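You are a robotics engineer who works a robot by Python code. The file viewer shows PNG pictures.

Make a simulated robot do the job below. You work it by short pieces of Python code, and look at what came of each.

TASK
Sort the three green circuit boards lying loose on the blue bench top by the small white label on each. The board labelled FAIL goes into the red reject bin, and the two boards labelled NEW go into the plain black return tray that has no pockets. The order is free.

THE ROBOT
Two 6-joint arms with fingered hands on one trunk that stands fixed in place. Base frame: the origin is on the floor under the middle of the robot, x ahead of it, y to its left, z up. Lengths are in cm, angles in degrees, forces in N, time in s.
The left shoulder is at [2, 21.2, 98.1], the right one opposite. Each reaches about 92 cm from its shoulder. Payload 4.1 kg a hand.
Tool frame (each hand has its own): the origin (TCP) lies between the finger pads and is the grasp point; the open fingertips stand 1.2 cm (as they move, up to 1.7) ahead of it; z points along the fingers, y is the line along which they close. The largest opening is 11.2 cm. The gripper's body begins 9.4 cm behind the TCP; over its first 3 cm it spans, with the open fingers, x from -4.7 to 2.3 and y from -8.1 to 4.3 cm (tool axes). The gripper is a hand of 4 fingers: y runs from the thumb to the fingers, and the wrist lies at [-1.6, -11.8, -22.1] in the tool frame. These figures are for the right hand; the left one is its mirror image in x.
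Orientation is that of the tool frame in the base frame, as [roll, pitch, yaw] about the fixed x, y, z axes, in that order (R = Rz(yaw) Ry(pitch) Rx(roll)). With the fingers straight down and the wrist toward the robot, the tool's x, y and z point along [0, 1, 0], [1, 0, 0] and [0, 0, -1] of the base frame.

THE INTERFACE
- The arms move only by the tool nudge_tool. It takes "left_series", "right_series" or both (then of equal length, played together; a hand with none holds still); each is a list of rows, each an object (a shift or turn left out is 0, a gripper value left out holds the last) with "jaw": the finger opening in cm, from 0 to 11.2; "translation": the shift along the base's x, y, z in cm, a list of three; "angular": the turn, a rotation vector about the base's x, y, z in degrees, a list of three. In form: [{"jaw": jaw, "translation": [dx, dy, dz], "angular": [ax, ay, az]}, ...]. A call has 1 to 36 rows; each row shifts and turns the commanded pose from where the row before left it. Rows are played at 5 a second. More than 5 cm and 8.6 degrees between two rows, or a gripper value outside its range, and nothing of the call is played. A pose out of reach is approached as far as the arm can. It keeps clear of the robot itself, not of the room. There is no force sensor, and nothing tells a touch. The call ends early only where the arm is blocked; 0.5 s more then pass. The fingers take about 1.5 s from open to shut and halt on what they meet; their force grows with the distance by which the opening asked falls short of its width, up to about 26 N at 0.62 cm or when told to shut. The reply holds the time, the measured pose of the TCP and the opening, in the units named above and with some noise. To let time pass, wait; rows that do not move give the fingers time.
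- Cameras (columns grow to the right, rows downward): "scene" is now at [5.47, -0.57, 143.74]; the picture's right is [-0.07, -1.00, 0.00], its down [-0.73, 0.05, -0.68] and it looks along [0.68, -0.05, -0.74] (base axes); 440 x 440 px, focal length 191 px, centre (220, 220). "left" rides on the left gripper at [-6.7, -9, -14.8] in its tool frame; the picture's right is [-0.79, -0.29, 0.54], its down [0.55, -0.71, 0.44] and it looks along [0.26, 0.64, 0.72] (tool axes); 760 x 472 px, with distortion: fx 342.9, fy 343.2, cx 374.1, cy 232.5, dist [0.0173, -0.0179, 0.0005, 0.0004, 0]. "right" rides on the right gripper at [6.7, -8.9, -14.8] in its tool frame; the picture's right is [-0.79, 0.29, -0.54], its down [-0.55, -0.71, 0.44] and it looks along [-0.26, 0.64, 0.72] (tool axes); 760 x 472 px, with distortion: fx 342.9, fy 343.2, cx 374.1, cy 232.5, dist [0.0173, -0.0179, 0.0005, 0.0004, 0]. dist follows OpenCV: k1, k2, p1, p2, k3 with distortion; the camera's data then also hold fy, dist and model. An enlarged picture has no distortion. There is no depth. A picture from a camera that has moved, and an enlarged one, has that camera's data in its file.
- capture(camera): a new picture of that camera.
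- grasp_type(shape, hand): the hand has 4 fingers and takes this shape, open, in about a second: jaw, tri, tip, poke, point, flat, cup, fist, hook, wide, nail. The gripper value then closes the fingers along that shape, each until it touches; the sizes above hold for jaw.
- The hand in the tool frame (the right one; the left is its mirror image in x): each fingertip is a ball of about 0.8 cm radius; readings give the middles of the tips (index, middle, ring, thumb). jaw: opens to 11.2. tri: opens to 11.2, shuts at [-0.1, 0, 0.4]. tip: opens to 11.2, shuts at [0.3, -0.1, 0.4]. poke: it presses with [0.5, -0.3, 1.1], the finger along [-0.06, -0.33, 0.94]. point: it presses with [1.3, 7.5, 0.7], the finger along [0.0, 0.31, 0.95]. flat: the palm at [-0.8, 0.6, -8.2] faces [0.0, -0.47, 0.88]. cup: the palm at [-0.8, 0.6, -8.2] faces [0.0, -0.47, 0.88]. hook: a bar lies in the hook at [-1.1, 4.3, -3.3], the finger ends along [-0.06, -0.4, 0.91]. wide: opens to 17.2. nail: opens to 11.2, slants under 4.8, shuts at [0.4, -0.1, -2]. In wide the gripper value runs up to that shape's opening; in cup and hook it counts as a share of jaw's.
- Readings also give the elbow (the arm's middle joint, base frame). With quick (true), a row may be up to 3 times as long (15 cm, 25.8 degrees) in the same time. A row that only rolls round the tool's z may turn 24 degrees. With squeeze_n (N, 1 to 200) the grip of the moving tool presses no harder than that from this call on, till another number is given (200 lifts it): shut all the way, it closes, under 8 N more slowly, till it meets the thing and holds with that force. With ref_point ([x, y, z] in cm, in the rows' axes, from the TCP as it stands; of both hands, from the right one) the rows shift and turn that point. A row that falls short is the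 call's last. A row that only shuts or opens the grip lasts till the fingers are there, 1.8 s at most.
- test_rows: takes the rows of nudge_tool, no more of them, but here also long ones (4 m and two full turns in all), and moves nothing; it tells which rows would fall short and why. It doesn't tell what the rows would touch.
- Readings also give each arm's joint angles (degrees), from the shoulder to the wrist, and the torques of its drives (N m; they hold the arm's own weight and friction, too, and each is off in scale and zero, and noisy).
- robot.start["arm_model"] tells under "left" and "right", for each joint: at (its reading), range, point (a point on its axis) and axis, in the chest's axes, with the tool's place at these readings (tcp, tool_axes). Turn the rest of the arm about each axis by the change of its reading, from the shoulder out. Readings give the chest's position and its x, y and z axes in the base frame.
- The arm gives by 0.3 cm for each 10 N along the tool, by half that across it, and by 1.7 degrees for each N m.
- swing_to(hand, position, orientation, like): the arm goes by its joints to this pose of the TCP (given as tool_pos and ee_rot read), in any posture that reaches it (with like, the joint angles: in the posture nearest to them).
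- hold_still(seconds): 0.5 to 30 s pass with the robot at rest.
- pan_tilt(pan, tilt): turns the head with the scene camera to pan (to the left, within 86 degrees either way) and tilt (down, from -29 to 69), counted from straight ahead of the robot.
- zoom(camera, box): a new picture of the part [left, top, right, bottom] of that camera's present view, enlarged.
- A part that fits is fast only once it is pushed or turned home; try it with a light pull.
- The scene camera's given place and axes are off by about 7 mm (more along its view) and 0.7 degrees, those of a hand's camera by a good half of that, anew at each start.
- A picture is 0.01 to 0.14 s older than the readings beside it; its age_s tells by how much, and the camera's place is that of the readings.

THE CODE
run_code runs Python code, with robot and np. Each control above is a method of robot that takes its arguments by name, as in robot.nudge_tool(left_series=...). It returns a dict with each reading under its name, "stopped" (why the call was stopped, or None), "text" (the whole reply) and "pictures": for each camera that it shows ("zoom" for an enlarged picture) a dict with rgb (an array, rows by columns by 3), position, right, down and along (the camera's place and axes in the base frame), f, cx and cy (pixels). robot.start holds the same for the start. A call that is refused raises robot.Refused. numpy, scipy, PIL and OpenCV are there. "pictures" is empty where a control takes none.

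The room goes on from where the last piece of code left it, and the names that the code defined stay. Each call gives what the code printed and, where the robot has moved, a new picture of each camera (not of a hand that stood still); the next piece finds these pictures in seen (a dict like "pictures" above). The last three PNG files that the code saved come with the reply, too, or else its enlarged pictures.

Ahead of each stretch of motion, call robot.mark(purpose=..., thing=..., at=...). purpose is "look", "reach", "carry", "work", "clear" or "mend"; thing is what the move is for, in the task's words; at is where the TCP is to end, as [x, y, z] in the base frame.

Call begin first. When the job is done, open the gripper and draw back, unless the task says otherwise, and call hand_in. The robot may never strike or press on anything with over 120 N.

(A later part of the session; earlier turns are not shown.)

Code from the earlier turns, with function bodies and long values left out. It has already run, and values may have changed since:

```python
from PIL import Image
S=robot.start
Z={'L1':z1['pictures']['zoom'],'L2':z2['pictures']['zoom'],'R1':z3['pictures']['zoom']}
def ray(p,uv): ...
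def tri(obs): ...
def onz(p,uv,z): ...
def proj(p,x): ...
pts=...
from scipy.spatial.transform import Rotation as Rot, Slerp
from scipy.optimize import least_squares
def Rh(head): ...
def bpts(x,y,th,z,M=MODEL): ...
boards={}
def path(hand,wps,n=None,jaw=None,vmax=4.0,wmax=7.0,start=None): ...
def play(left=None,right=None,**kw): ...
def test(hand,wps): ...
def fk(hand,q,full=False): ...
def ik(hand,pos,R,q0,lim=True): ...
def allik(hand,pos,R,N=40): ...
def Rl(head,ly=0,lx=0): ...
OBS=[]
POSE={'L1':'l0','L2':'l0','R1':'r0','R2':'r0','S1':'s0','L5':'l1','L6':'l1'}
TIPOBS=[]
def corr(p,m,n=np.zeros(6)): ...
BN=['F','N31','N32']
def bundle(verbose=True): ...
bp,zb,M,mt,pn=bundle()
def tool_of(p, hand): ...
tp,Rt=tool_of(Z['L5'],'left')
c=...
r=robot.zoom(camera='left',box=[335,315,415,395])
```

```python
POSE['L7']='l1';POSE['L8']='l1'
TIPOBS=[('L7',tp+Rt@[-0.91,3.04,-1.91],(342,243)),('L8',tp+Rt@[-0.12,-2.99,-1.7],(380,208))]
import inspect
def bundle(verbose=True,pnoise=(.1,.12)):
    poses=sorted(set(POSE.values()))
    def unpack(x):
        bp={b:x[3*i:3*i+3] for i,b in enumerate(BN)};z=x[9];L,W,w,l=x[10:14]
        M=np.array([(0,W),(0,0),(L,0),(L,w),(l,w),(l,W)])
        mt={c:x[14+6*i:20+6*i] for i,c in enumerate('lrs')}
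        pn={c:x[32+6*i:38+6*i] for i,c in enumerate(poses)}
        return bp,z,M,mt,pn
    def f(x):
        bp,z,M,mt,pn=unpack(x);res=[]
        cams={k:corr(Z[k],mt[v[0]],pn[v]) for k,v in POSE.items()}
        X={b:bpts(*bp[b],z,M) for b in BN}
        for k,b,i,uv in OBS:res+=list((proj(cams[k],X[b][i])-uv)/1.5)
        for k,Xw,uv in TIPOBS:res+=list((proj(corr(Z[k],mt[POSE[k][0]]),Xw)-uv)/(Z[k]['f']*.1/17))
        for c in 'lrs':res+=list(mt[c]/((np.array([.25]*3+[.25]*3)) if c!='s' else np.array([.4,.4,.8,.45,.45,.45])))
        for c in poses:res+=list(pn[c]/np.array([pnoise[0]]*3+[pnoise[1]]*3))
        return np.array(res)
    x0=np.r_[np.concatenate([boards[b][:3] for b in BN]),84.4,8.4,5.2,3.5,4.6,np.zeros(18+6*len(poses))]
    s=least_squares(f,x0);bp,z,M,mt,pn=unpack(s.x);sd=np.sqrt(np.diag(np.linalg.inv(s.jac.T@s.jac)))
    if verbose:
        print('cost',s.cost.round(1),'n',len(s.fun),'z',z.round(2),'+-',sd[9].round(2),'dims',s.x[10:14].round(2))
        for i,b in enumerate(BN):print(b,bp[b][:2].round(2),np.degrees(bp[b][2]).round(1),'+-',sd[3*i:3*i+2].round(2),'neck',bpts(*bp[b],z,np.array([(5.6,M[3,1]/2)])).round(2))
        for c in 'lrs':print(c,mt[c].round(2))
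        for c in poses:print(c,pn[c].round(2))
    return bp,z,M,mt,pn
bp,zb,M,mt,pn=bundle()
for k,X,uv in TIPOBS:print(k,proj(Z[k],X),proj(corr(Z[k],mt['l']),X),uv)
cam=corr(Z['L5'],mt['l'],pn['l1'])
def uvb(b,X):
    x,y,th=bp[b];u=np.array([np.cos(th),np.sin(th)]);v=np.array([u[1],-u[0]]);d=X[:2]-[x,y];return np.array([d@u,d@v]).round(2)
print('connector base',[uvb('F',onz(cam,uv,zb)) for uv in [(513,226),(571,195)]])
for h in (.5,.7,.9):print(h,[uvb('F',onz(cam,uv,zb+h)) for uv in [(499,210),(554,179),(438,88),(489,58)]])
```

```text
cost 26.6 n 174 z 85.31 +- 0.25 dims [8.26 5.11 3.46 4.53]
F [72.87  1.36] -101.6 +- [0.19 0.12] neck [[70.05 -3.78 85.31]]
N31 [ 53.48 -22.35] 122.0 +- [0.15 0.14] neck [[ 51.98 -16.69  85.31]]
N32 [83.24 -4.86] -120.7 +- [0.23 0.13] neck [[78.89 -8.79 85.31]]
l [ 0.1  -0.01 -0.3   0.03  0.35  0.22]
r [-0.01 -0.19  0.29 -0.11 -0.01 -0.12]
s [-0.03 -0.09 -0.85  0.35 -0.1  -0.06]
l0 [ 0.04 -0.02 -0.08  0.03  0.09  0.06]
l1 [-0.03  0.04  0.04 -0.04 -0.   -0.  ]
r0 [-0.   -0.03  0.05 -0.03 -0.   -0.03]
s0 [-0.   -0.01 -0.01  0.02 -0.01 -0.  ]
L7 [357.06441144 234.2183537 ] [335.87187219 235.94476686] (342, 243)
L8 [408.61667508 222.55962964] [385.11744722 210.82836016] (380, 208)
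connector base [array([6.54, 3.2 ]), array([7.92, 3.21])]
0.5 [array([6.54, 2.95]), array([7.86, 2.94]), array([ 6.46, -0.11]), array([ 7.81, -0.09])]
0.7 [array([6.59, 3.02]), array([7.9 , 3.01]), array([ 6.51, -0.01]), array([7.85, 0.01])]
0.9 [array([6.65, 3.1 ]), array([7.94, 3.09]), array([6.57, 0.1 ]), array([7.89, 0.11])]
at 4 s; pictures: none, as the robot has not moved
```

```python
r=play(left=path('left',[((70.1,-3.15,84.7),Rh(-4))],n=5))
def look(hand,r):
    print('fk',fk(hand,r[hand+'_joint angles'])[0].round(2))
look('left',r)
a=robot.zoom(camera='left',box=[300,200,520,400]);Z['L9']=a['pictures']['zoom']
a=robot.zoom(camera='right',box=[80,80,240,190]);Z['R6']=a['pictures']['zoom']
a=robot.zoom(camera='scene',box=[180,160,254,234]);Z['S6']=a['pictures']['zoom']
print(tool_of(Z['L9'],'left')[0])
```

```text
left cmd [70.1  -3.15 84.7 ] pos [70.3, -3.19, 84.54] rot [-180.0, 0.1, 86.0] grip 4.61 
 tips [[-0.91, 3.04, -1.91], [1.11, -1.55, -3.52], [2.74, -2.06, -4.58], [-0.12, -2.99, -1.7]] 
 q [-25.2, 62.8, 0.0, 72.0, -63.7, 31.5, 67.0] tq [-7.48, -20.56, 0.3, -5.93, -1.01, -0.53, 0.04] elbow [33.19, 12.07, 115.92]
t 5.0 stopped None
fk [70.2  -3.2  84.43]
[70.11041167 -3.18255789 84.64489924]
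at 5 s; pictures: scene, left, 031_zoom.png, 032_zoom.png, 033_zoom.png
```

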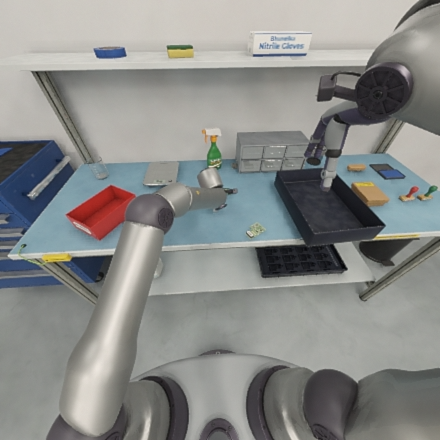

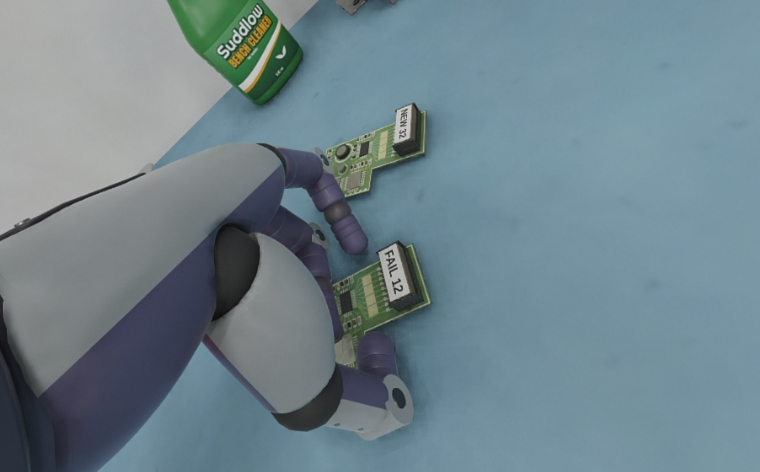

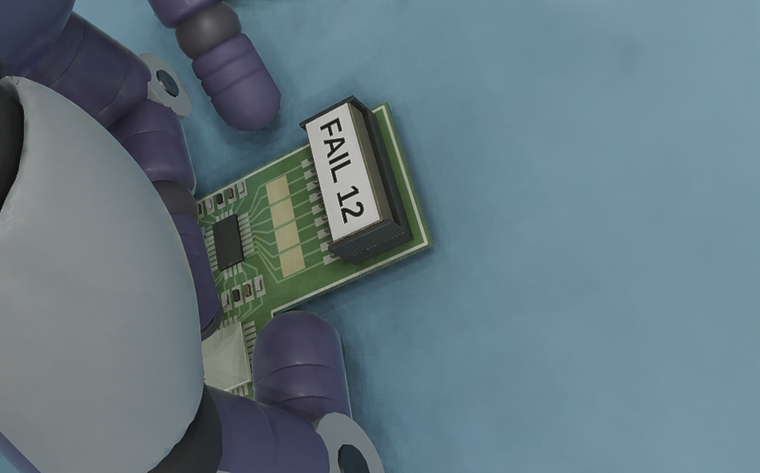

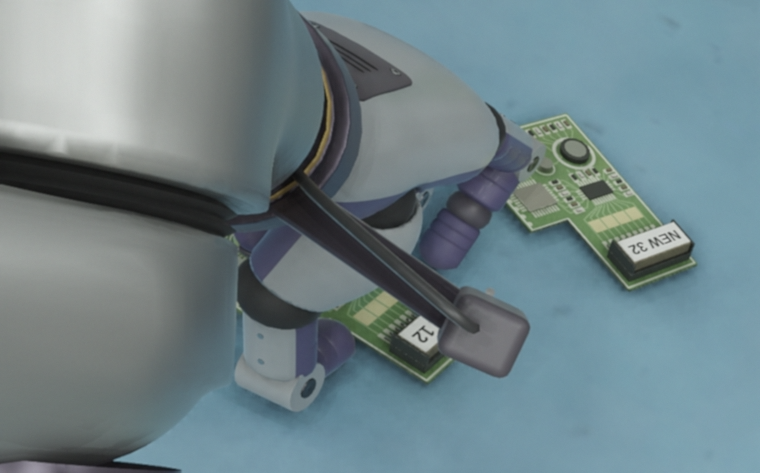

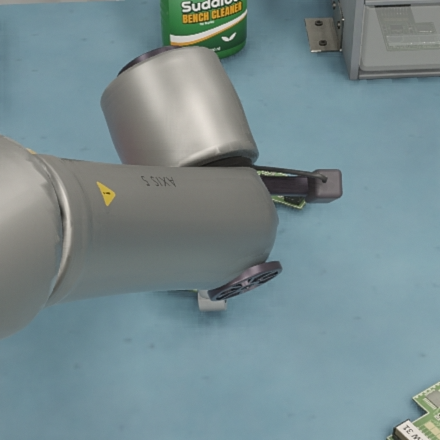

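```python
for i,uv in zip((2,3,4),[(387,103),(431,246),(272,313)]):OBS.append(('L9','F',i,uv))
POSE['L9']='l2'
bp,zb,M,mt,pn=bundle()
def tips_rel(key,hand,tips,b):
    cam=corr(Z[key],mt[hand[0]],pn[POSE[key]])
    c0=corr(Z[key],np.zeros(6),pn[POSE[key]])
    tp,Rt=tool_of(c0,hand);print('tcp',tp.round(2))
    for t in tips:
        X=tp+Rt@np.array(t);print(X.round(2),'uv',uvb(b,X),'centre above board top',(X[2]-zb).round(2),'px',proj(cam,X).round(0))
tips_rel('L9','left',r['left_fingertips'],'F')
a=robot.zoom(camera='left',box=[320,90,440,210]);Z['L10']=a['pictures']['zoom']
a=robot.zoom(camera='left',box=[340,280,440,360]);Z['L11']=a['pictures']['zoom']
```

```text
cost 28.1 n 186 z 85.34 +- 0.21 dims [8.27 5.11 3.46 4.53]
F [72.93  1.32] -101.7 +- [0.16 0.11] neck [[70.11 -3.81 85.34]]
N31 [ 53.54 -22.38] 122.0 +- [0.14 0.12] neck [[ 52.04 -16.71  85.34]]
N32 [83.31 -4.89] -120.7 +- [0.19 0.12] neck [[78.96 -8.82 85.34]]
l [ 0.09  0.01 -0.28  0.08  0.34  0.17]
r [ 0.01 -0.21  0.3  -0.1   0.01 -0.11]
s [-0.02 -0.11 -0.83  0.37 -0.09 -0.06]
l0 [ 0.03 -0.03 -0.08  0.04  0.08  0.06]
l1 [-0.04 -0.01  0.04 -0.   -0.01  0.01]
l2 [ 0.02  0.07  0.   -0.04  0.   -0.03]
r0 [ 0.   -0.03  0.05 -0.02  0.   -0.02]
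s0 [-0.   -0.01 -0.01  0.03 -0.01 -0.  ]
tcp [70.04 -3.15 84.6 ]
[73.02 -4.25 86.5 ] uv [ 5.45 -1.21] centre above board top 1.16 px [244.  94.]
[68.58 -1.93 88.12] uv [4.07 3.61] centre above board top 2.77 px [171. 297.]
[68.18 -0.27 89.17] uv [2.52 4.33] centre above board top 3.83 px [ 69. 353.]
[67.06 -3.07 86.3 ] uv [5.49 4.87] centre above board top 0.96 px [299. 356.]
at 5 s; pictures: 035_zoom.png, 036_zoom.png
```

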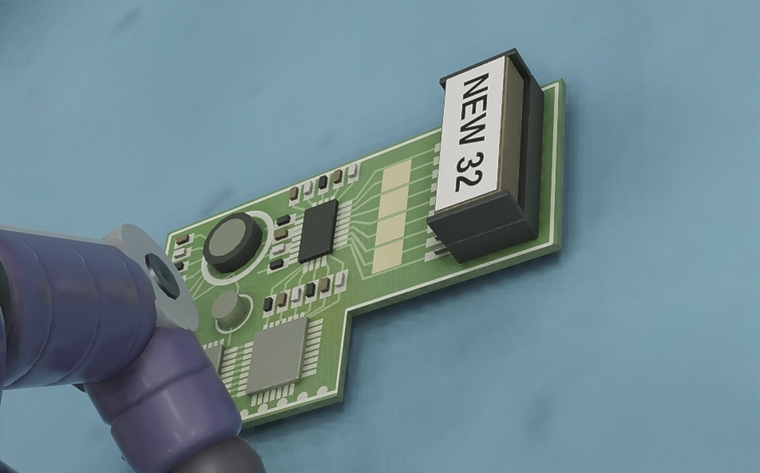

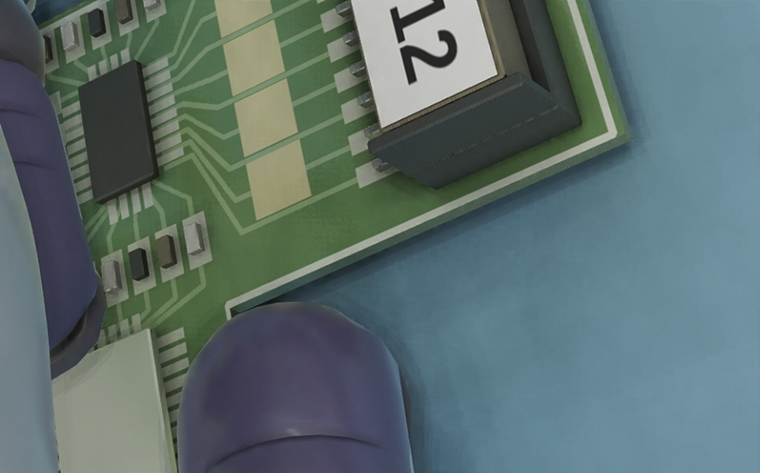

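```python
r=play(left=[{'translation':[0.03,-0.1,-0.4]},{'translation':[0,0,-0.25]}])
look('left',r)
a=robot.zoom(camera='left',box=[300,200,520,400]);Z['L12']=a['pictures']['zoom']
```

```text
left cmd [70.13 -3.25 84.05] pos [70.1, -3.37, 84.15] rot [-179.9, 0.0, 86.0] grip 4.58 
 tips [[-0.91, 3.04, -1.91], [1.11, -1.55, -3.52], [2.74, -2.06, -4.58], [-0.12, -3.03, -1.81]] 
 q [-25.1, 63.0, 0.0, 72.6, -65.0, 31.0, 68.3] tq [-7.94, -20.56, 0.33, -5.32, -0.67, -0.38, 0.01] elbow [33.64, 11.91, 115.96]
t 5.7 stopped None
fk [70.13 -3.36 84.02]
at 6 s; pictures: scene, left, 038_zoom.png
```

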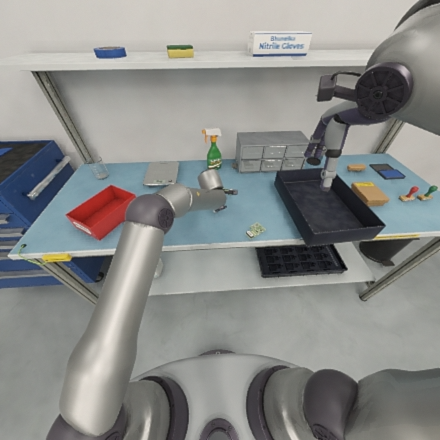

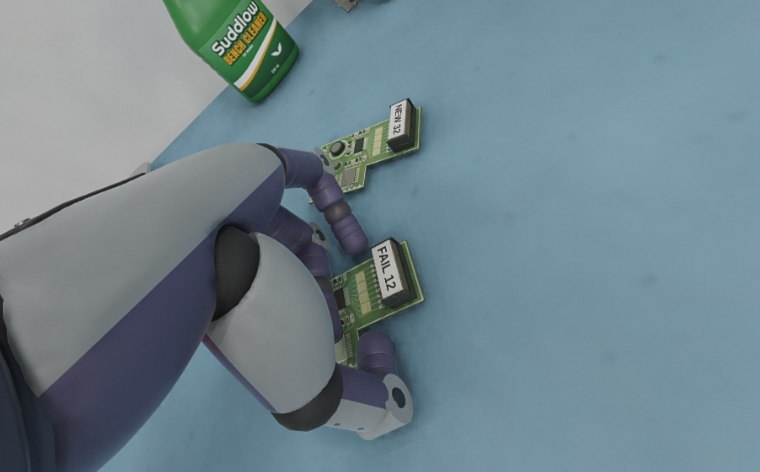

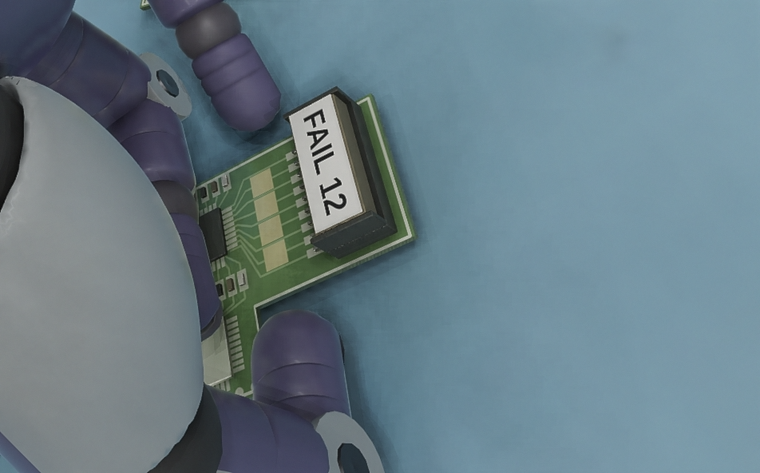

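```python
r=play(left=[{'translation':[0,0,-0.18]},{'jaw':0}],squeeze_n=5)
look('left',r)
a=robot.zoom(camera='left',box=[300,200,520,400]);Z['L13']=a['pictures']['zoom']
```

```text
left cmd [70.13 -3.25 83.87] pos [70.05, -3.35, 83.87] rot [179.9, 0.1, 86.1] grip 3.03 
 tips [[-0.96, 2.04, -2.08], [1.11, -1.68, -3.75], [2.73, -2.25, -4.85], [-0.17, -2.45, -1.97]] 
 q [-25.0, 63.1, 0.0, 73.0, -65.8, 30.7, 69.1] tq [-7.36, -19.72, 0.38, -5.08, -0.77, -0.35, 0.01] elbow [33.64, 11.98, 116.05]
t 7.0 stopped None
fk [70.08 -3.4  83.76]
at 7 s; pictures: scene, left, 041_zoom.png
```

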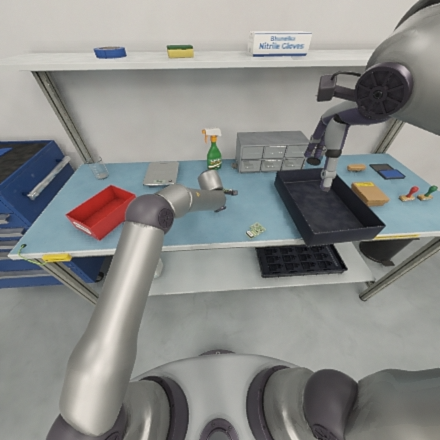

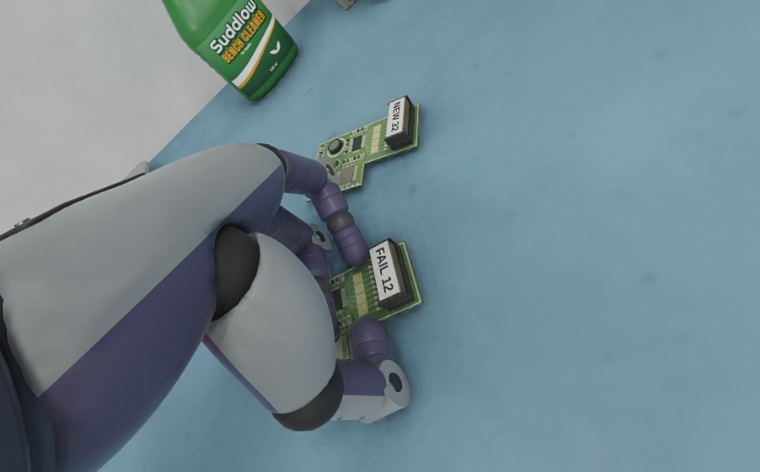

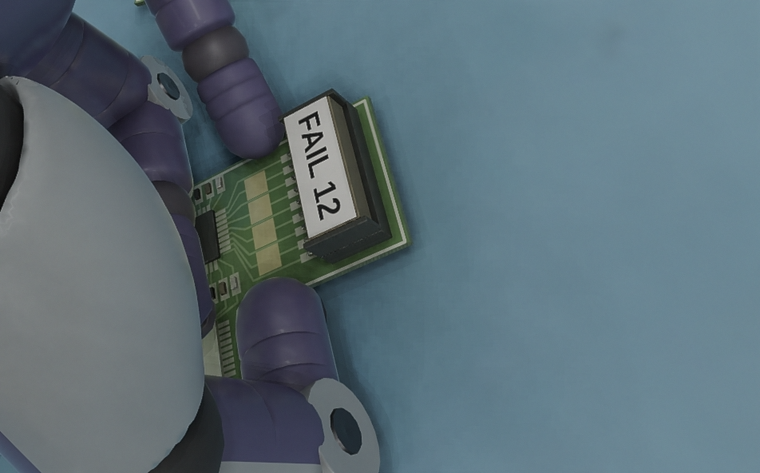

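```python
robot.mark(purpose='carry',thing='the board labelled FAIL',at=[65.5,43,85])
r=play(left=[{'translation':[0,0,0.8]}]*4)
look('left',r)
a=robot.zoom(camera='left',box=[300,200,520,400]);Z['L14']=a['pictures']['zoom']
a=robot.zoom(camera='right',box=[60,70,240,190]);Z['R7']=a['pictures']['zoom']
```

```text
left cmd [70.13 -3.25 87.07] pos [70.03, -3.33, 87.25] rot [-180.0, 0.1, 86.1] grip 2.8 
 tips [[-0.96, 2.04, -2.08], [1.11, -1.98, -5.16], [2.89, -2.36, -6.09], [-0.11, -2.19, -2.15]] 
 q [-26.6, 61.2, 0.0, 69.9, -58.5, 34.0, 61.8] tq [-8.3, -21.05, 0.4, -6.65, -0.94, -0.46, -0.02] elbow [32.94, 11.7, 116.91]
t 8.2 stopped None
fk [70.06 -3.38 87.15]
at 8 s; pictures: scene, left, 044_zoom.png, 045_zoom.png
```

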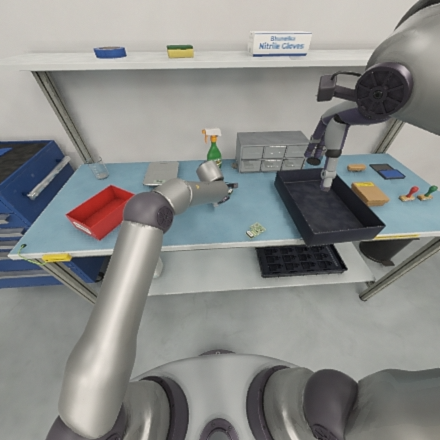

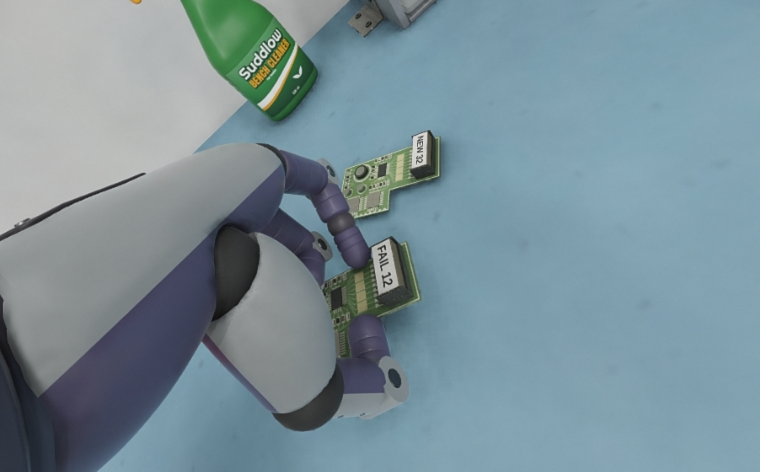

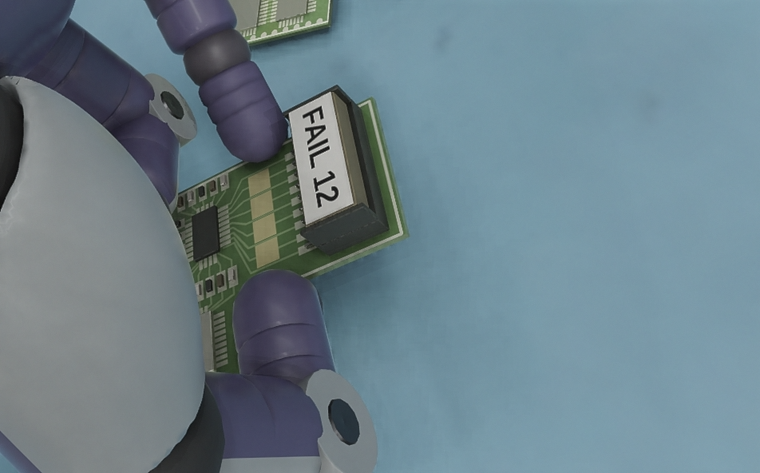

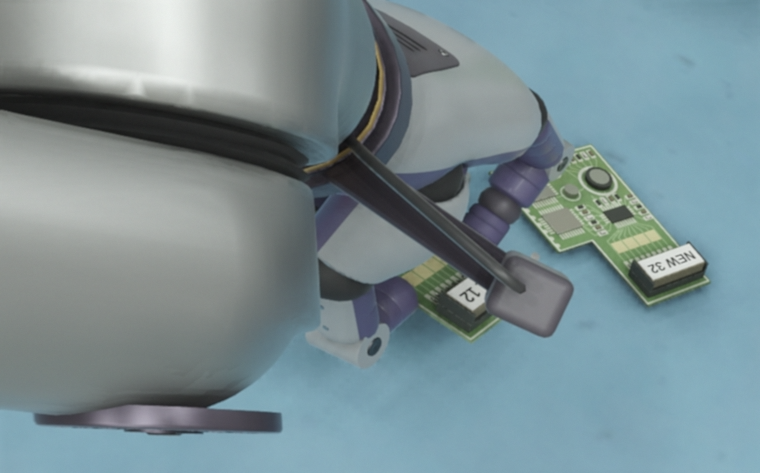

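```python
ZB=85.1
cs=lambda k:corr(Z[k],mt['s'],pn['s0'])
print([onz(cs('S3'),uv,ZB).round(1) for uv in [(183,333),(331,208),(95,285)]])
for h in (7,7.5,8):print(h,[onz(cs('S3'),uv,ZB+h).round(1) for uv in [(149,286),(312,163),(223,127),(55,238)]])
rim=np.array([onz(cs('S3'),uv,ZB+7.5) for uv in [(149,286),(312,163),(223,127),(55,238)]]);bc=rim.mean(0);print(bc)
hb=-25
tb=bc-Rh(hb).apply([1.0,0,0]);print(tb)
robot.mark(purpose='carry',thing='the board labelled FAIL',at=[round(tb[0],1),round(tb[1],1),84.6])
rows=path('left',[((69.5,2,95),Rh(-6)),((67.5,20,97.5),Rh(-15)),((tb[0]+.3,tb[1]-4,97),Rh(hb+2)),((tb[0],tb[1],94),Rh(hb))],vmax=3.3)
print(len(rows),max(np.linalg.norm(x['translation']) for x in rows))
r=play(left=rows)
a=robot.zoom(camera='scene',box=[50,150,170,270]);Z['S7']=a['pictures']['zoom']
```

```text
[array([52.4, 42.8, 85.1]), array([70.9, 31.5, 85.1]), array([59.9, 55. , 85.1])]
7 [array([52.9, 43.1, 92.1]), array([71.1, 31.6, 92.1]), array([78.9, 44.2, 92.1]), array([60.4, 55.5, 92.1])]
7.5 [array([52.5, 42.7, 92.6]), array([70.5, 31.3, 92.6]), array([78.2, 43.8, 92.6]), array([59.8, 55. , 92.6])]
8 [array([52. , 42.3, 93.1]), array([69.8, 31. , 93.1]), array([77.5, 43.3, 93.1]), array([59.3, 54.5, 93.1])]
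[65.23905032 43.17939183 92.6       ]
[64.81643206 42.27308404 92.6       ]
18 3.1836890167531275
left cmd [64.82 42.27 94.  ] pos [64.56, 42.49, 94.11] rot [179.9, -0.1, 64.9] grip 0.0 
 tips [[-0.65, 0.37, -2.04], [1.14, -1.82, -4.04], [2.76, -2.37, -4.99], [-0.09, -0.76, -2.14]] 
 q [14.3, 42.3, 0.0, 50.4, 7.3, 54.9, -48.0] tq [-7.76, -19.84, 0.31, -5.7, -0.25, -0.72, 0.07] elbow [28.95, 36.36, 119.19]
t 12.3 stopped None
at 12 s; pictures: scene, left, 048_zoom.png
```

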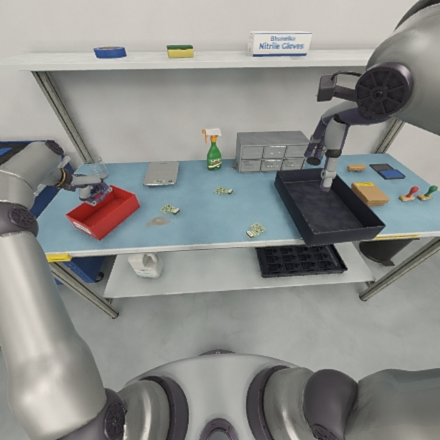

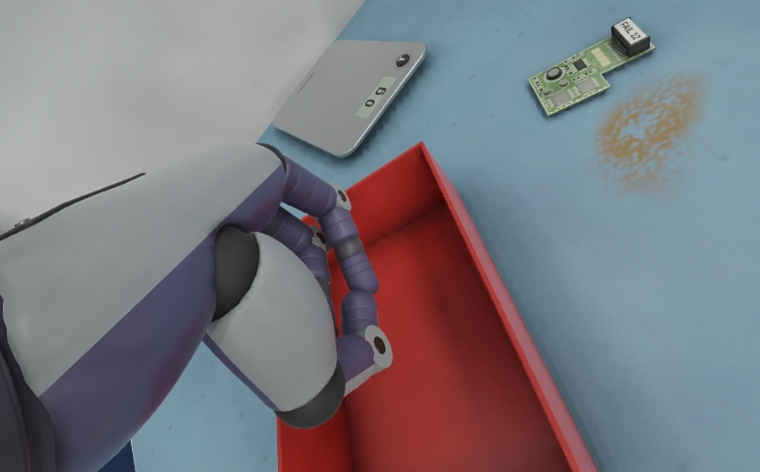

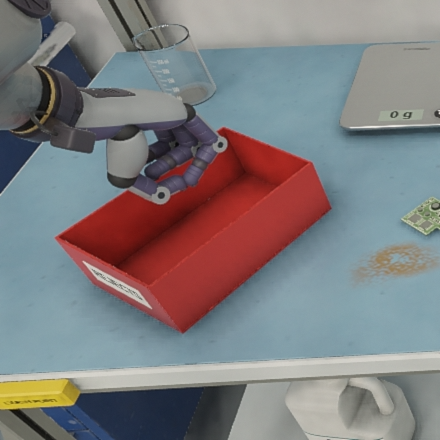

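```python
a=robot.zoom(camera='left',box=[510,0,680,130]);Z['L15']=a['pictures']['zoom']
a=robot.zoom(camera='scene',box=[135,175,205,245]);Z['S8']=a['pictures']['zoom']
a=robot.capture(camera='right');Z['R8']=a['pictures']['right']
Image.fromarray(Z['L15']['rgb']).save('a1.png');Image.fromarray(Z['S8']['rgb']).resize((880,880),Image.LANCZOS).save('a2.png');Image.fromarray(Z['R8']['rgb']).save('a3.png')
```

```text
at 12 s; pictures: a1.png, a2.png, a3.png
```

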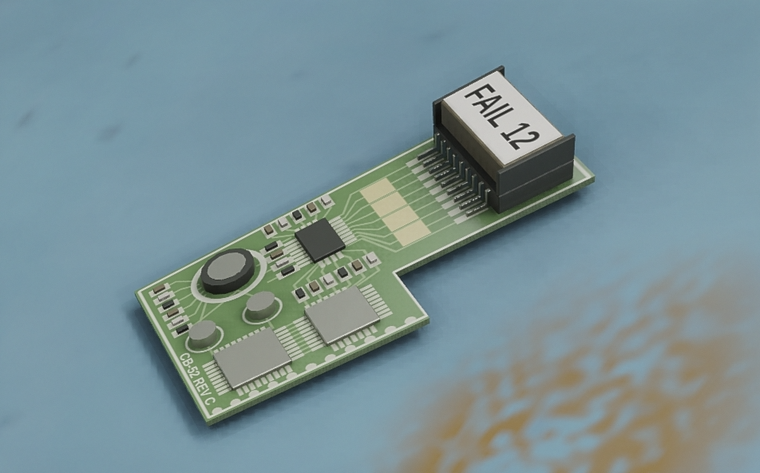

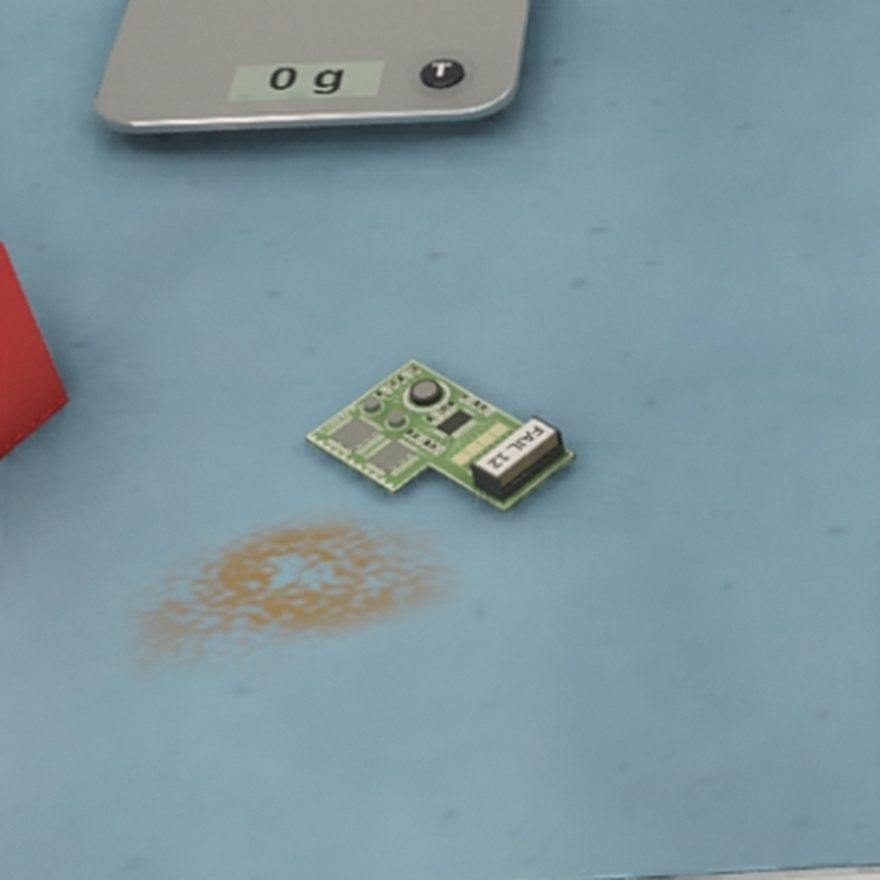

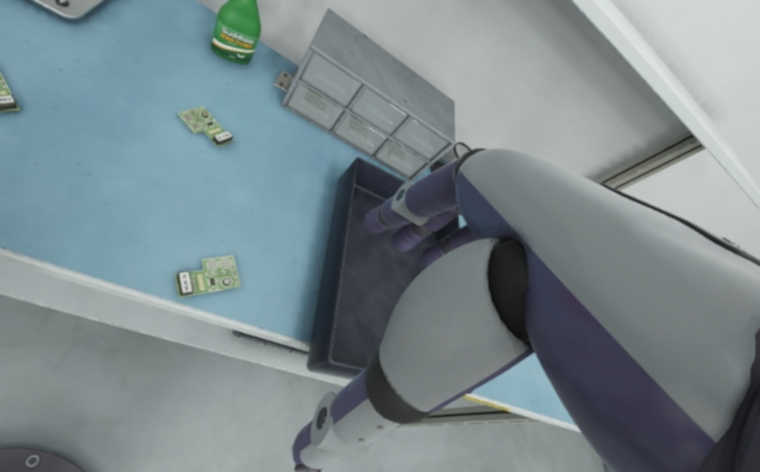

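```python
def bundle(verbose=True,pnoise=(.1,.12),zprior=(85.3,.1)):
    poses=sorted(set(POSE.values()));nb=len(BN)
    def unpack(x):
        z=x[0];L,W,w,l=x[1:5]
        M=np.array([(0,W),(0,0),(L,0),(L,w),(l,w),(l,W)])
        mt={c:x[5+6*i:11+6*i] for i,c in enumerate('lrs')}
        bp={b:x[23+3*i:26+3*i] for i,b in enumerate(BN)};o=23+3*nb
        pn={c:x[o+6*i:o+6+6*i] for i,c in enumerate(poses)}
        return bp,z,M,mt,pn
    def f(x):
        bp,z,M,mt,pn=unpack(x);res=[(z-zprior[0])/zprior[1]]
        cams={k:corr(Z[k],mt[v[0]],pn[v]) for k,v in POSE.items()}
        X={b:bpts(*bp[b],z,M) for b in BN}
        for k,b,i,uv in OBS:res+=list((proj(cams[k],X[b][i])-uv)/1.5)
        for k,Xw,uv in TIPOBS:res+=list((proj(corr(Z[k],mt[POSE[k][0]]),Xw)-uv)/(Z[k]['f']*.1/17))
        for c in 'lrs':res+=list(mt[c]/((np.array([.25]*3+[.25]*3)) if c!='s' else np.array([.4,.4,.8,.45,.45,.45])))
        for c in poses:res+=list(pn[c]/np.array([pnoise[0]]*3+[pnoise[1]]*3))
        return np.array(res)
    x0=np.r_[85.3,8.3,5.1,3.5,4.5,np.zeros(18),np.concatenate([boards[b][:3] for b in BN]),np.zeros(6*len(poses))]
    s=least_squares(f,x0);bp,z,M,mt,pn=unpack(s.x);sd=np.sqrt(np.diag(np.linalg.inv(s.jac.T@s.jac)))
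    if verbose:
        print('cost',s.cost.round(1),'n',len(s.fun),'z',z.round(2),'+-',sd[0].round(2),'dims',s.x[1:5].round(2))
        for i,b in enumerate(BN):print(b,bp[b][:2].round(2),np.degrees(bp[b][2]).round(1),'+-',sd[23+3*i:25+3*i].round(2),'connector',bpts(*bp[b],z,np.array([(7.22,M[3,1]/2)])).round(2))
        for c in 'lrs':print(c,mt[c].round(2))
    return bp,z,M,mt,pn
BN.append('F2');boards['F2']=np.array([70,18,np.radians(-135)])
for i,uv in zip((0,1,3,4,5),[(210,421),(136,292),(595,177),(395,274),(430,320)]):OBS.append(('L15','F2',i,uv))
for i,uv in enumerate([(304,438),(413,359),(577,455),(506,510),(428,465),(394,491)]):OBS.append(('S8','F2',i,(uv[0]/2,uv[1]/2)))
for i,uv in zip((1,2,3,4,5),[(168,231),(563,79),(560,246),(348,311),(342,397)]):OBS.append(('L10','N32',i,uv))
POSE.update({'L15':'l3','S8':'s0','L10':'l2'})
bp,zb,M,mt,pn=bundle()
cam=corr(Z['L15'],mt['l'],pn['l3'])
print('base',[uvb('F2',onz(cam,uv,zb)) for uv in [(499,212),(573,180)]])
for h in (.9,1.0,1.1,1.2):print(h,[uvb('F2',onz(cam,uv,zb+h)) for uv in [(498,169),(575,136),(434,101),(503,66)]])
```

```text
cost 38.0 n 225 z 85.26 +- 0.09 dims [8.3  5.14 3.47 4.54]
F [72.98  1.36] -101.6 +- [0.11 0.1 ] connector [[69.83 -5.36 85.26]]
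N31 [ 53.53 -22.43] 122.0 +- [0.12 0.12] connector [[ 51.17 -15.39  85.26]]
N32 [83.37 -4.87] -120.6 +- [0.13 0.11] connector [[ 78.2  -10.21  85.26]]
F2 [72.03 19.29] -130.2 +- [0.14 0.12] connector [[66.04 14.9  85.26]]
l [ 0.05 -0.01 -0.3   0.04  0.48  0.15]
r [ 0.08 -0.22  0.22 -0.14 -0.   -0.13]
s [-0.05 -0.2  -1.16  0.28 -0.09 -0.01]
base [array([6.69, 3.14]), array([8.01, 3.25])]
0.9 [array([6.78, 2.88]), array([8.11, 3.03]), array([ 6.76, -0.05]), array([ 8.1, -0. ])]
1.0 [array([6.73, 2.99]), array([8.06, 3.14]), array([6.72, 0.07]), array([8.05, 0.12])]
1.1 [array([6.68, 3.1 ]), array([8.  , 3.25]), array([6.67, 0.19]), array([8.  , 0.24])]
1.2 [array([6.64, 3.2 ]), array([7.95, 3.35]), array([6.63, 0.31]), array([7.95, 0.36])]
at 12 s; pictures: none, as the robot has not moved
```

```python
def conn(b):return bpts(*bp[b],zb,np.array([(7.28,M[3,1]/2)]))[0]
print(conn('F2'))
test('left',[((65,36,98),Rh(-27)),((66.2,15.3,97),Rh(-32)),((66.2,15.3,86.3),Rh(-32))])
robot.mark(purpose='mend',thing='the board labelled FAIL',at=[66.2,15.3,86.4])
r=robot.grasp_type(shape='tip',hand='left');print(r['left_fingertips'])
r=play(left=path('left',[((65,39,97.5),Rh(-26)),((65.8,22,97),Rh(-31)),((66.2,15.6,93),Rh(-32)),((66.2,15.3,89.3),Rh(-32))],jaw=4.8),squeeze_n=15)
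look('left',r)
a=robot.zoom(camera='left',box=[280,200,520,420]);Z['L16']=a['pictures']['zoom']
```

```text
[66.0050759  14.85669302 85.25525529]
every row is in reach
left fingertips at the last pose, as now bent (base frame): [[66.1, 14.6, 88.4], [65.3, 17.2, 90.4], [65.7, 18.8, 91.4], [65.5, 15.7, 88.5]]
[[-1.17, 6.1, 0.43], [1.02, -1.67, -3.45], [2.69, -2.1, -4.58], [-0.08, -6.11, 0.32]]
left cmd [66.2 15.3 89.3] pos [66.22, 15.41, 89.22] rot [-179.8, 0.1, 58.0] grip 4.66 
 tips [[-0.89, 3.09, 0.51], [1.09, -1.48, -3.47], [2.76, -2.05, -4.48], [0.04, -3.26, 0.34]] 
 q [-9.4, 44.4, 0.0, 77.0, -7.2, 28.4, -22.7] tq [-7.82, -18.84, 0.27, -5.62, -0.52, -0.97, 0.05] elbow [30.28, 25.14, 122.16]
t 16.1 stopped None
fk [66.26 15.42 89.18]
at 16 s; pictures: scene, left, 056_zoom.png
```

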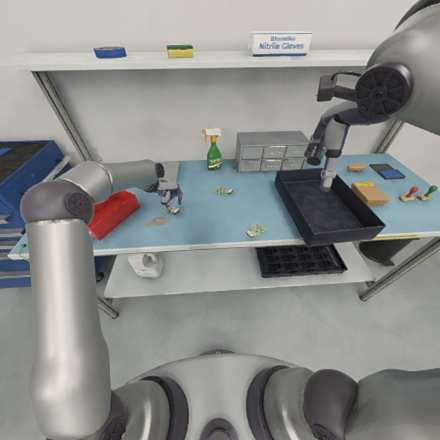

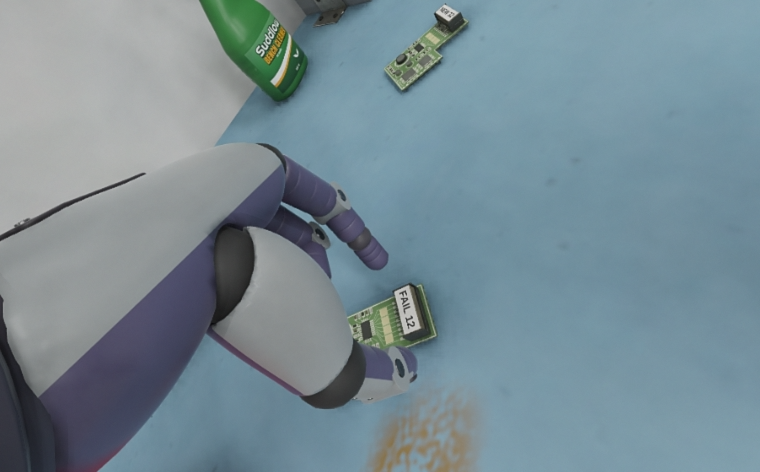

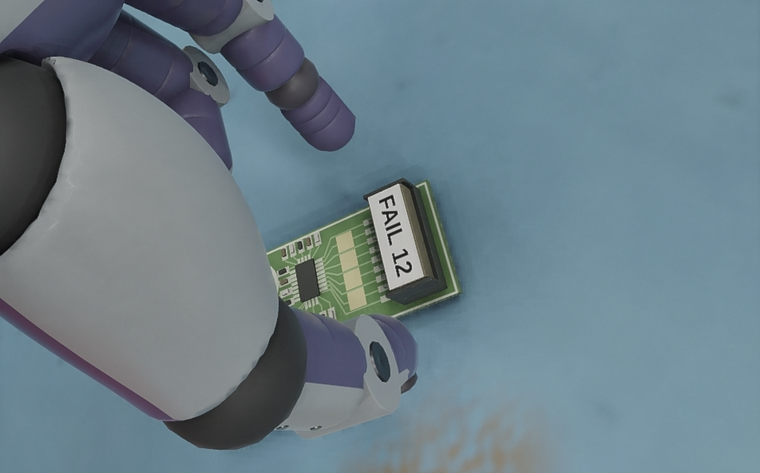

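```python
for i,uv in zip((2,3),[(428,180),(461,293)]):OBS.append(('L16','F2',i,uv))
POSE['L16']='l4'
tp,Rt=tool_of(Z['L16'],'left');TIPOBS.append(('L16',tp+Rt@[-0.89,3.09,0.51],(329,125)))
bp,zb,M,mt,pn=bundle()
tips_rel('L16','left',r['left_fingertips'],'F2')
hd=np.degrees(bp['F2'][2])+90+10
tgt=conn('F2')-Rh(hd).apply([-0.4,-0.05,0]);print(hd,conn('F2'),tgt)
```

```text
cost 38.4 n 237 z 85.26 +- 0.09 dims [8.3  5.14 3.47 4.54]
F [73.    1.36] -101.6 +- [0.11 0.09] connector [[69.84 -5.37 85.26]]
N31 [ 53.54 -22.44] 122.0 +- [0.12 0.11] connector [[ 51.19 -15.39  85.26]]
N32 [83.39 -4.88] -120.6 +- [0.12 0.1 ] connector [[ 78.22 -10.21  85.26]]
F2 [72.05 19.29] -130.3 +- [0.12 0.1 ] connector [[66.06 14.9  85.26]]
l [ 0.04 -0.03 -0.29  0.04  0.47  0.15]
r [ 0.09 -0.23  0.22 -0.13  0.   -0.13]
s [-0.05 -0.21 -1.16  0.28 -0.08 -0.02]
tcp [66.07 15.52 89.25]
[68.22 13.13 88.72] uv [ 7.17 -1.06] centre above board top 3.46 px [328. 123.]
[65.41 17.22 92.72] uv [5.87 3.73] centre above board top 7.46 px [214. 269.]
[65.81 18.94 93.73] uv [4.29 4.53] centre above board top 8.47 px [122. 323.]
[63.33 17.28 88.92] uv [7.17 5.36] centre above board top 3.66 px [375. 357.]
-30.263483334778982 [66.01646646 14.85544155 85.26181658] [66.2612432  15.17572945 85.26181658]
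at 16 s; pictures: none, as the robot has not moved
```

```python
rows=path('left',[((66.3,15.08,86.42),Rl(-30.3,0,-2))],n=3)+[{'translation':[0,0,0]},{'jaw':0}]
r=play(left=rows,squeeze_n=15)
look('left',r)
a=robot.zoom(camera='left',box=[310,230,470,400]);Z['L17']=a['pictures']['zoom']
a=robot.zoom(camera='scene',box=[135,175,205,245]);Z['S9']=a['pictures']['zoom']
```

```text
left cmd [66.3  15.08 86.42] pos [66.36, 15.09, 86.47] rot [178.2, -0.1, 59.9] grip 2.44 
 tips [[-0.73, 1.8, 0.45], [1.07, -1.85, -4.5], [2.71, -2.41, -5.45], [0.2, -2.17, 0.34]] 
 q [-8.7, 45.3, 0.0, 82.4, -9.3, 19.8, -19.7] tq [-7.78, -18.53, 0.29, -5.8, -0.55, -0.96, 0.02] elbow [30.74, 25.49, 121.96]
t 18.8 stopped None
fk [66.38 15.03 86.43]
at 19 s; pictures: scene, left, 059_zoom.png, 060_zoom.png
```

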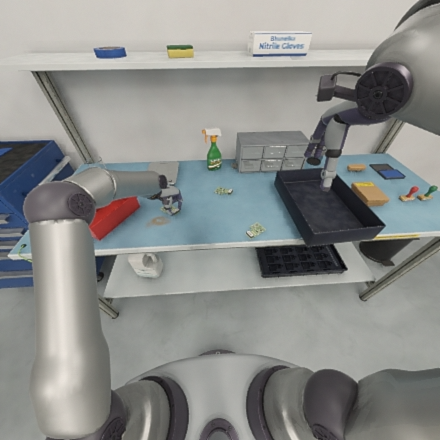

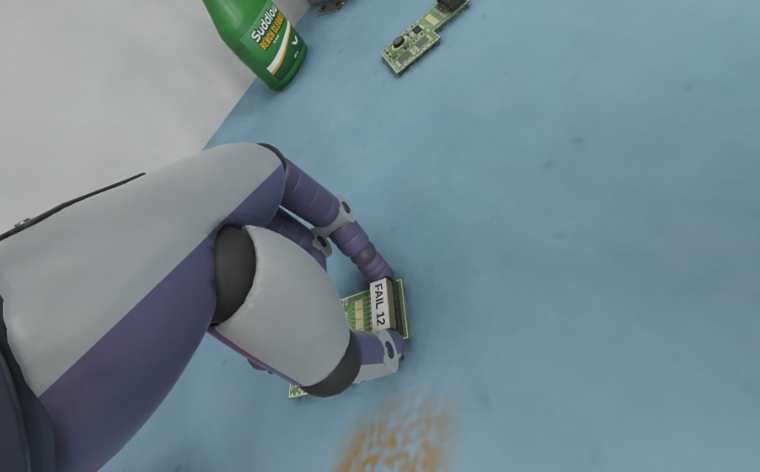

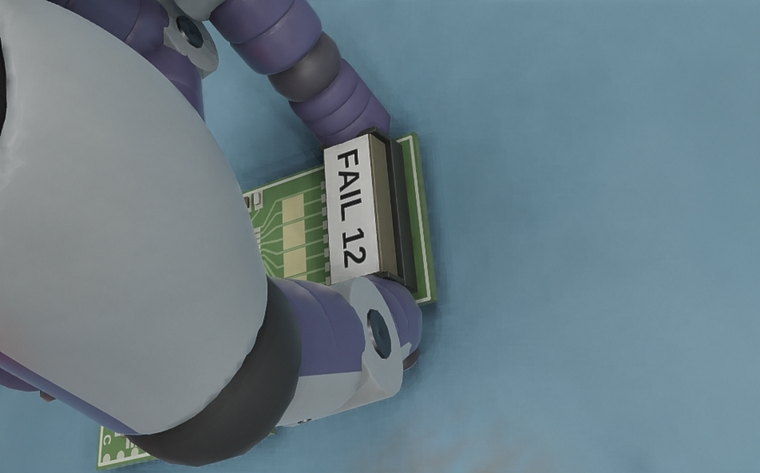

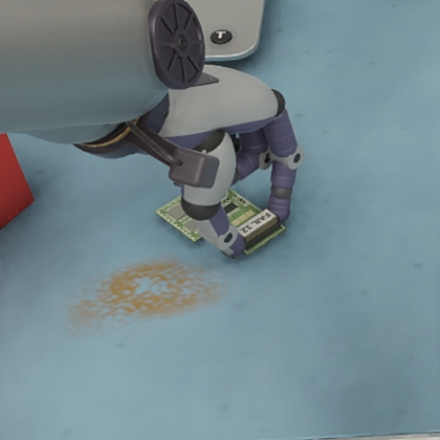

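```python
M3=np.c_[M[:,0],-M[:,1],np.zeros(6)]  # board frame: x=u, y=-v, z up
def bpose(obs,x0):
    def f(x):
        R=Rot.from_euler('xyz',x[3:],degrees=True)
        return np.concatenate([proj(c,x[:3]+R.apply(P))-uv for c,P,uv in obs])
    s=least_squares(f,x0);return s.x,s.fun
cl=corr(Z['L17'],mt['l']);c9=corr(Z['S9'],mt['s'],pn['s0'])
obs=[(cl,M3[2],(416,133)),(cl,M3[3],(436,301)),(cl,M3[0],(97,469)),(c9,M3[0],(156,208)),(c9,M3[5],(196,241)),(c9,M3[2],(285,226)),(c9,M3[3],(248,255))]
x,res=bpose(obs,np.r_[bp['F2'][:2],zb,0,0,np.degrees(bp['F2'][2])]);print(x.round(2),res.round(1))
Rb=Rot.from_euler('xyz',x[3:],degrees=True);print((x[:3]+Rb.apply(M3)).round(2))
tp,Rt=tool_of(Z['L17'],'left');print(tp)
for t in r['left_fingertips']:print(Rb.inv().apply(tp+Rt@t-x[:3]).round(2),(tp+Rt@t).round(2))
a=robot.zoom(camera='left',box=[345,260,425,340])
a=robot.zoom(camera='right',box=[0,40,80,140])
```

```text
[  72.43   18.76   85.49    0.53    0.57 -135.53] [-0.6 -0.2  0.4  0.7 -0.5 -0.3  0.   2.2 -0.6 -0.5  2.3  1.   0.7 -1.4]
[[68.83 22.43 85.44]
 [72.43 18.76 85.49]
 [66.51 12.95 85.41]
 [64.07 15.43 85.38]
 [66.75 18.06 85.41]
 [65.59 19.25 85.4 ]]
[66.22151784 15.08302    86.55335156]
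[7.23 0.23 0.74] [67.42 13.54 86.16]
[ 6.45 -3.86  5.61] [65.04 17.   91.  ]
[ 5.02 -4.85  6.54] [65.36 18.71 91.93]
[ 7.37 -3.85  0.77] [64.46 16.34 86.15]
at 19 s; pictures: 062_zoom.png, 063_zoom.png
```

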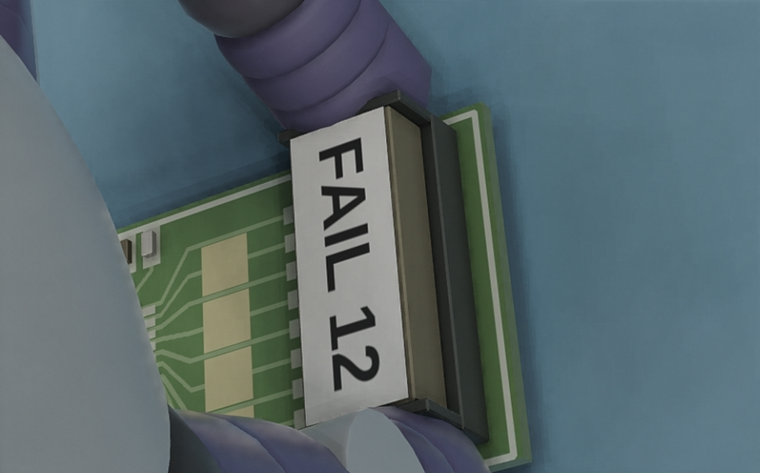

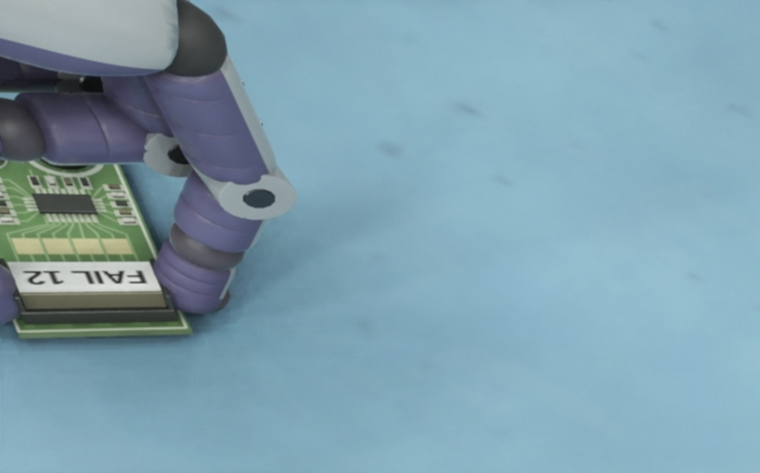

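```python
robot.mark(purpose='carry',thing='the board labelled FAIL',at=[64.0,41.0,86.9])
r=play(left=[{'translation':[0,0,0.6]},{'translation':[0,0,0.9]},{'translation':[0,0,1.0]},{'translation':[0,0,0.8]}])
a=robot.zoom(camera='left',box=[310,230,470,400]);Z['L18']=a['pictures']['zoom']
a=robot.zoom(camera='scene',box=[135,170,205,240]);Z['S10']=a['pictures']['zoom']
```

```text
left cmd [66.3  15.08 89.72] pos [66.25, 15.02, 89.78] rot [178.2, -0.1, 59.9] grip 2.45 
 tips [[-0.73, 1.8, 0.45], [1.13, -2.04, -5.49], [2.65, -2.46, -6.3], [0.04, -2.21, 0.27]] 
 q [-9.9, 42.9, 0.0, 80.7, -9.4, 24.0, -18.9] tq [-8.0, -18.82, 0.34, -6.25, -0.49, -0.9, 0.01] elbow [29.5, 25.3, 122.89]
t 20.0 stopped None
at 20 s; pictures: scene, left, 065_zoom.png, 066_zoom.png
```

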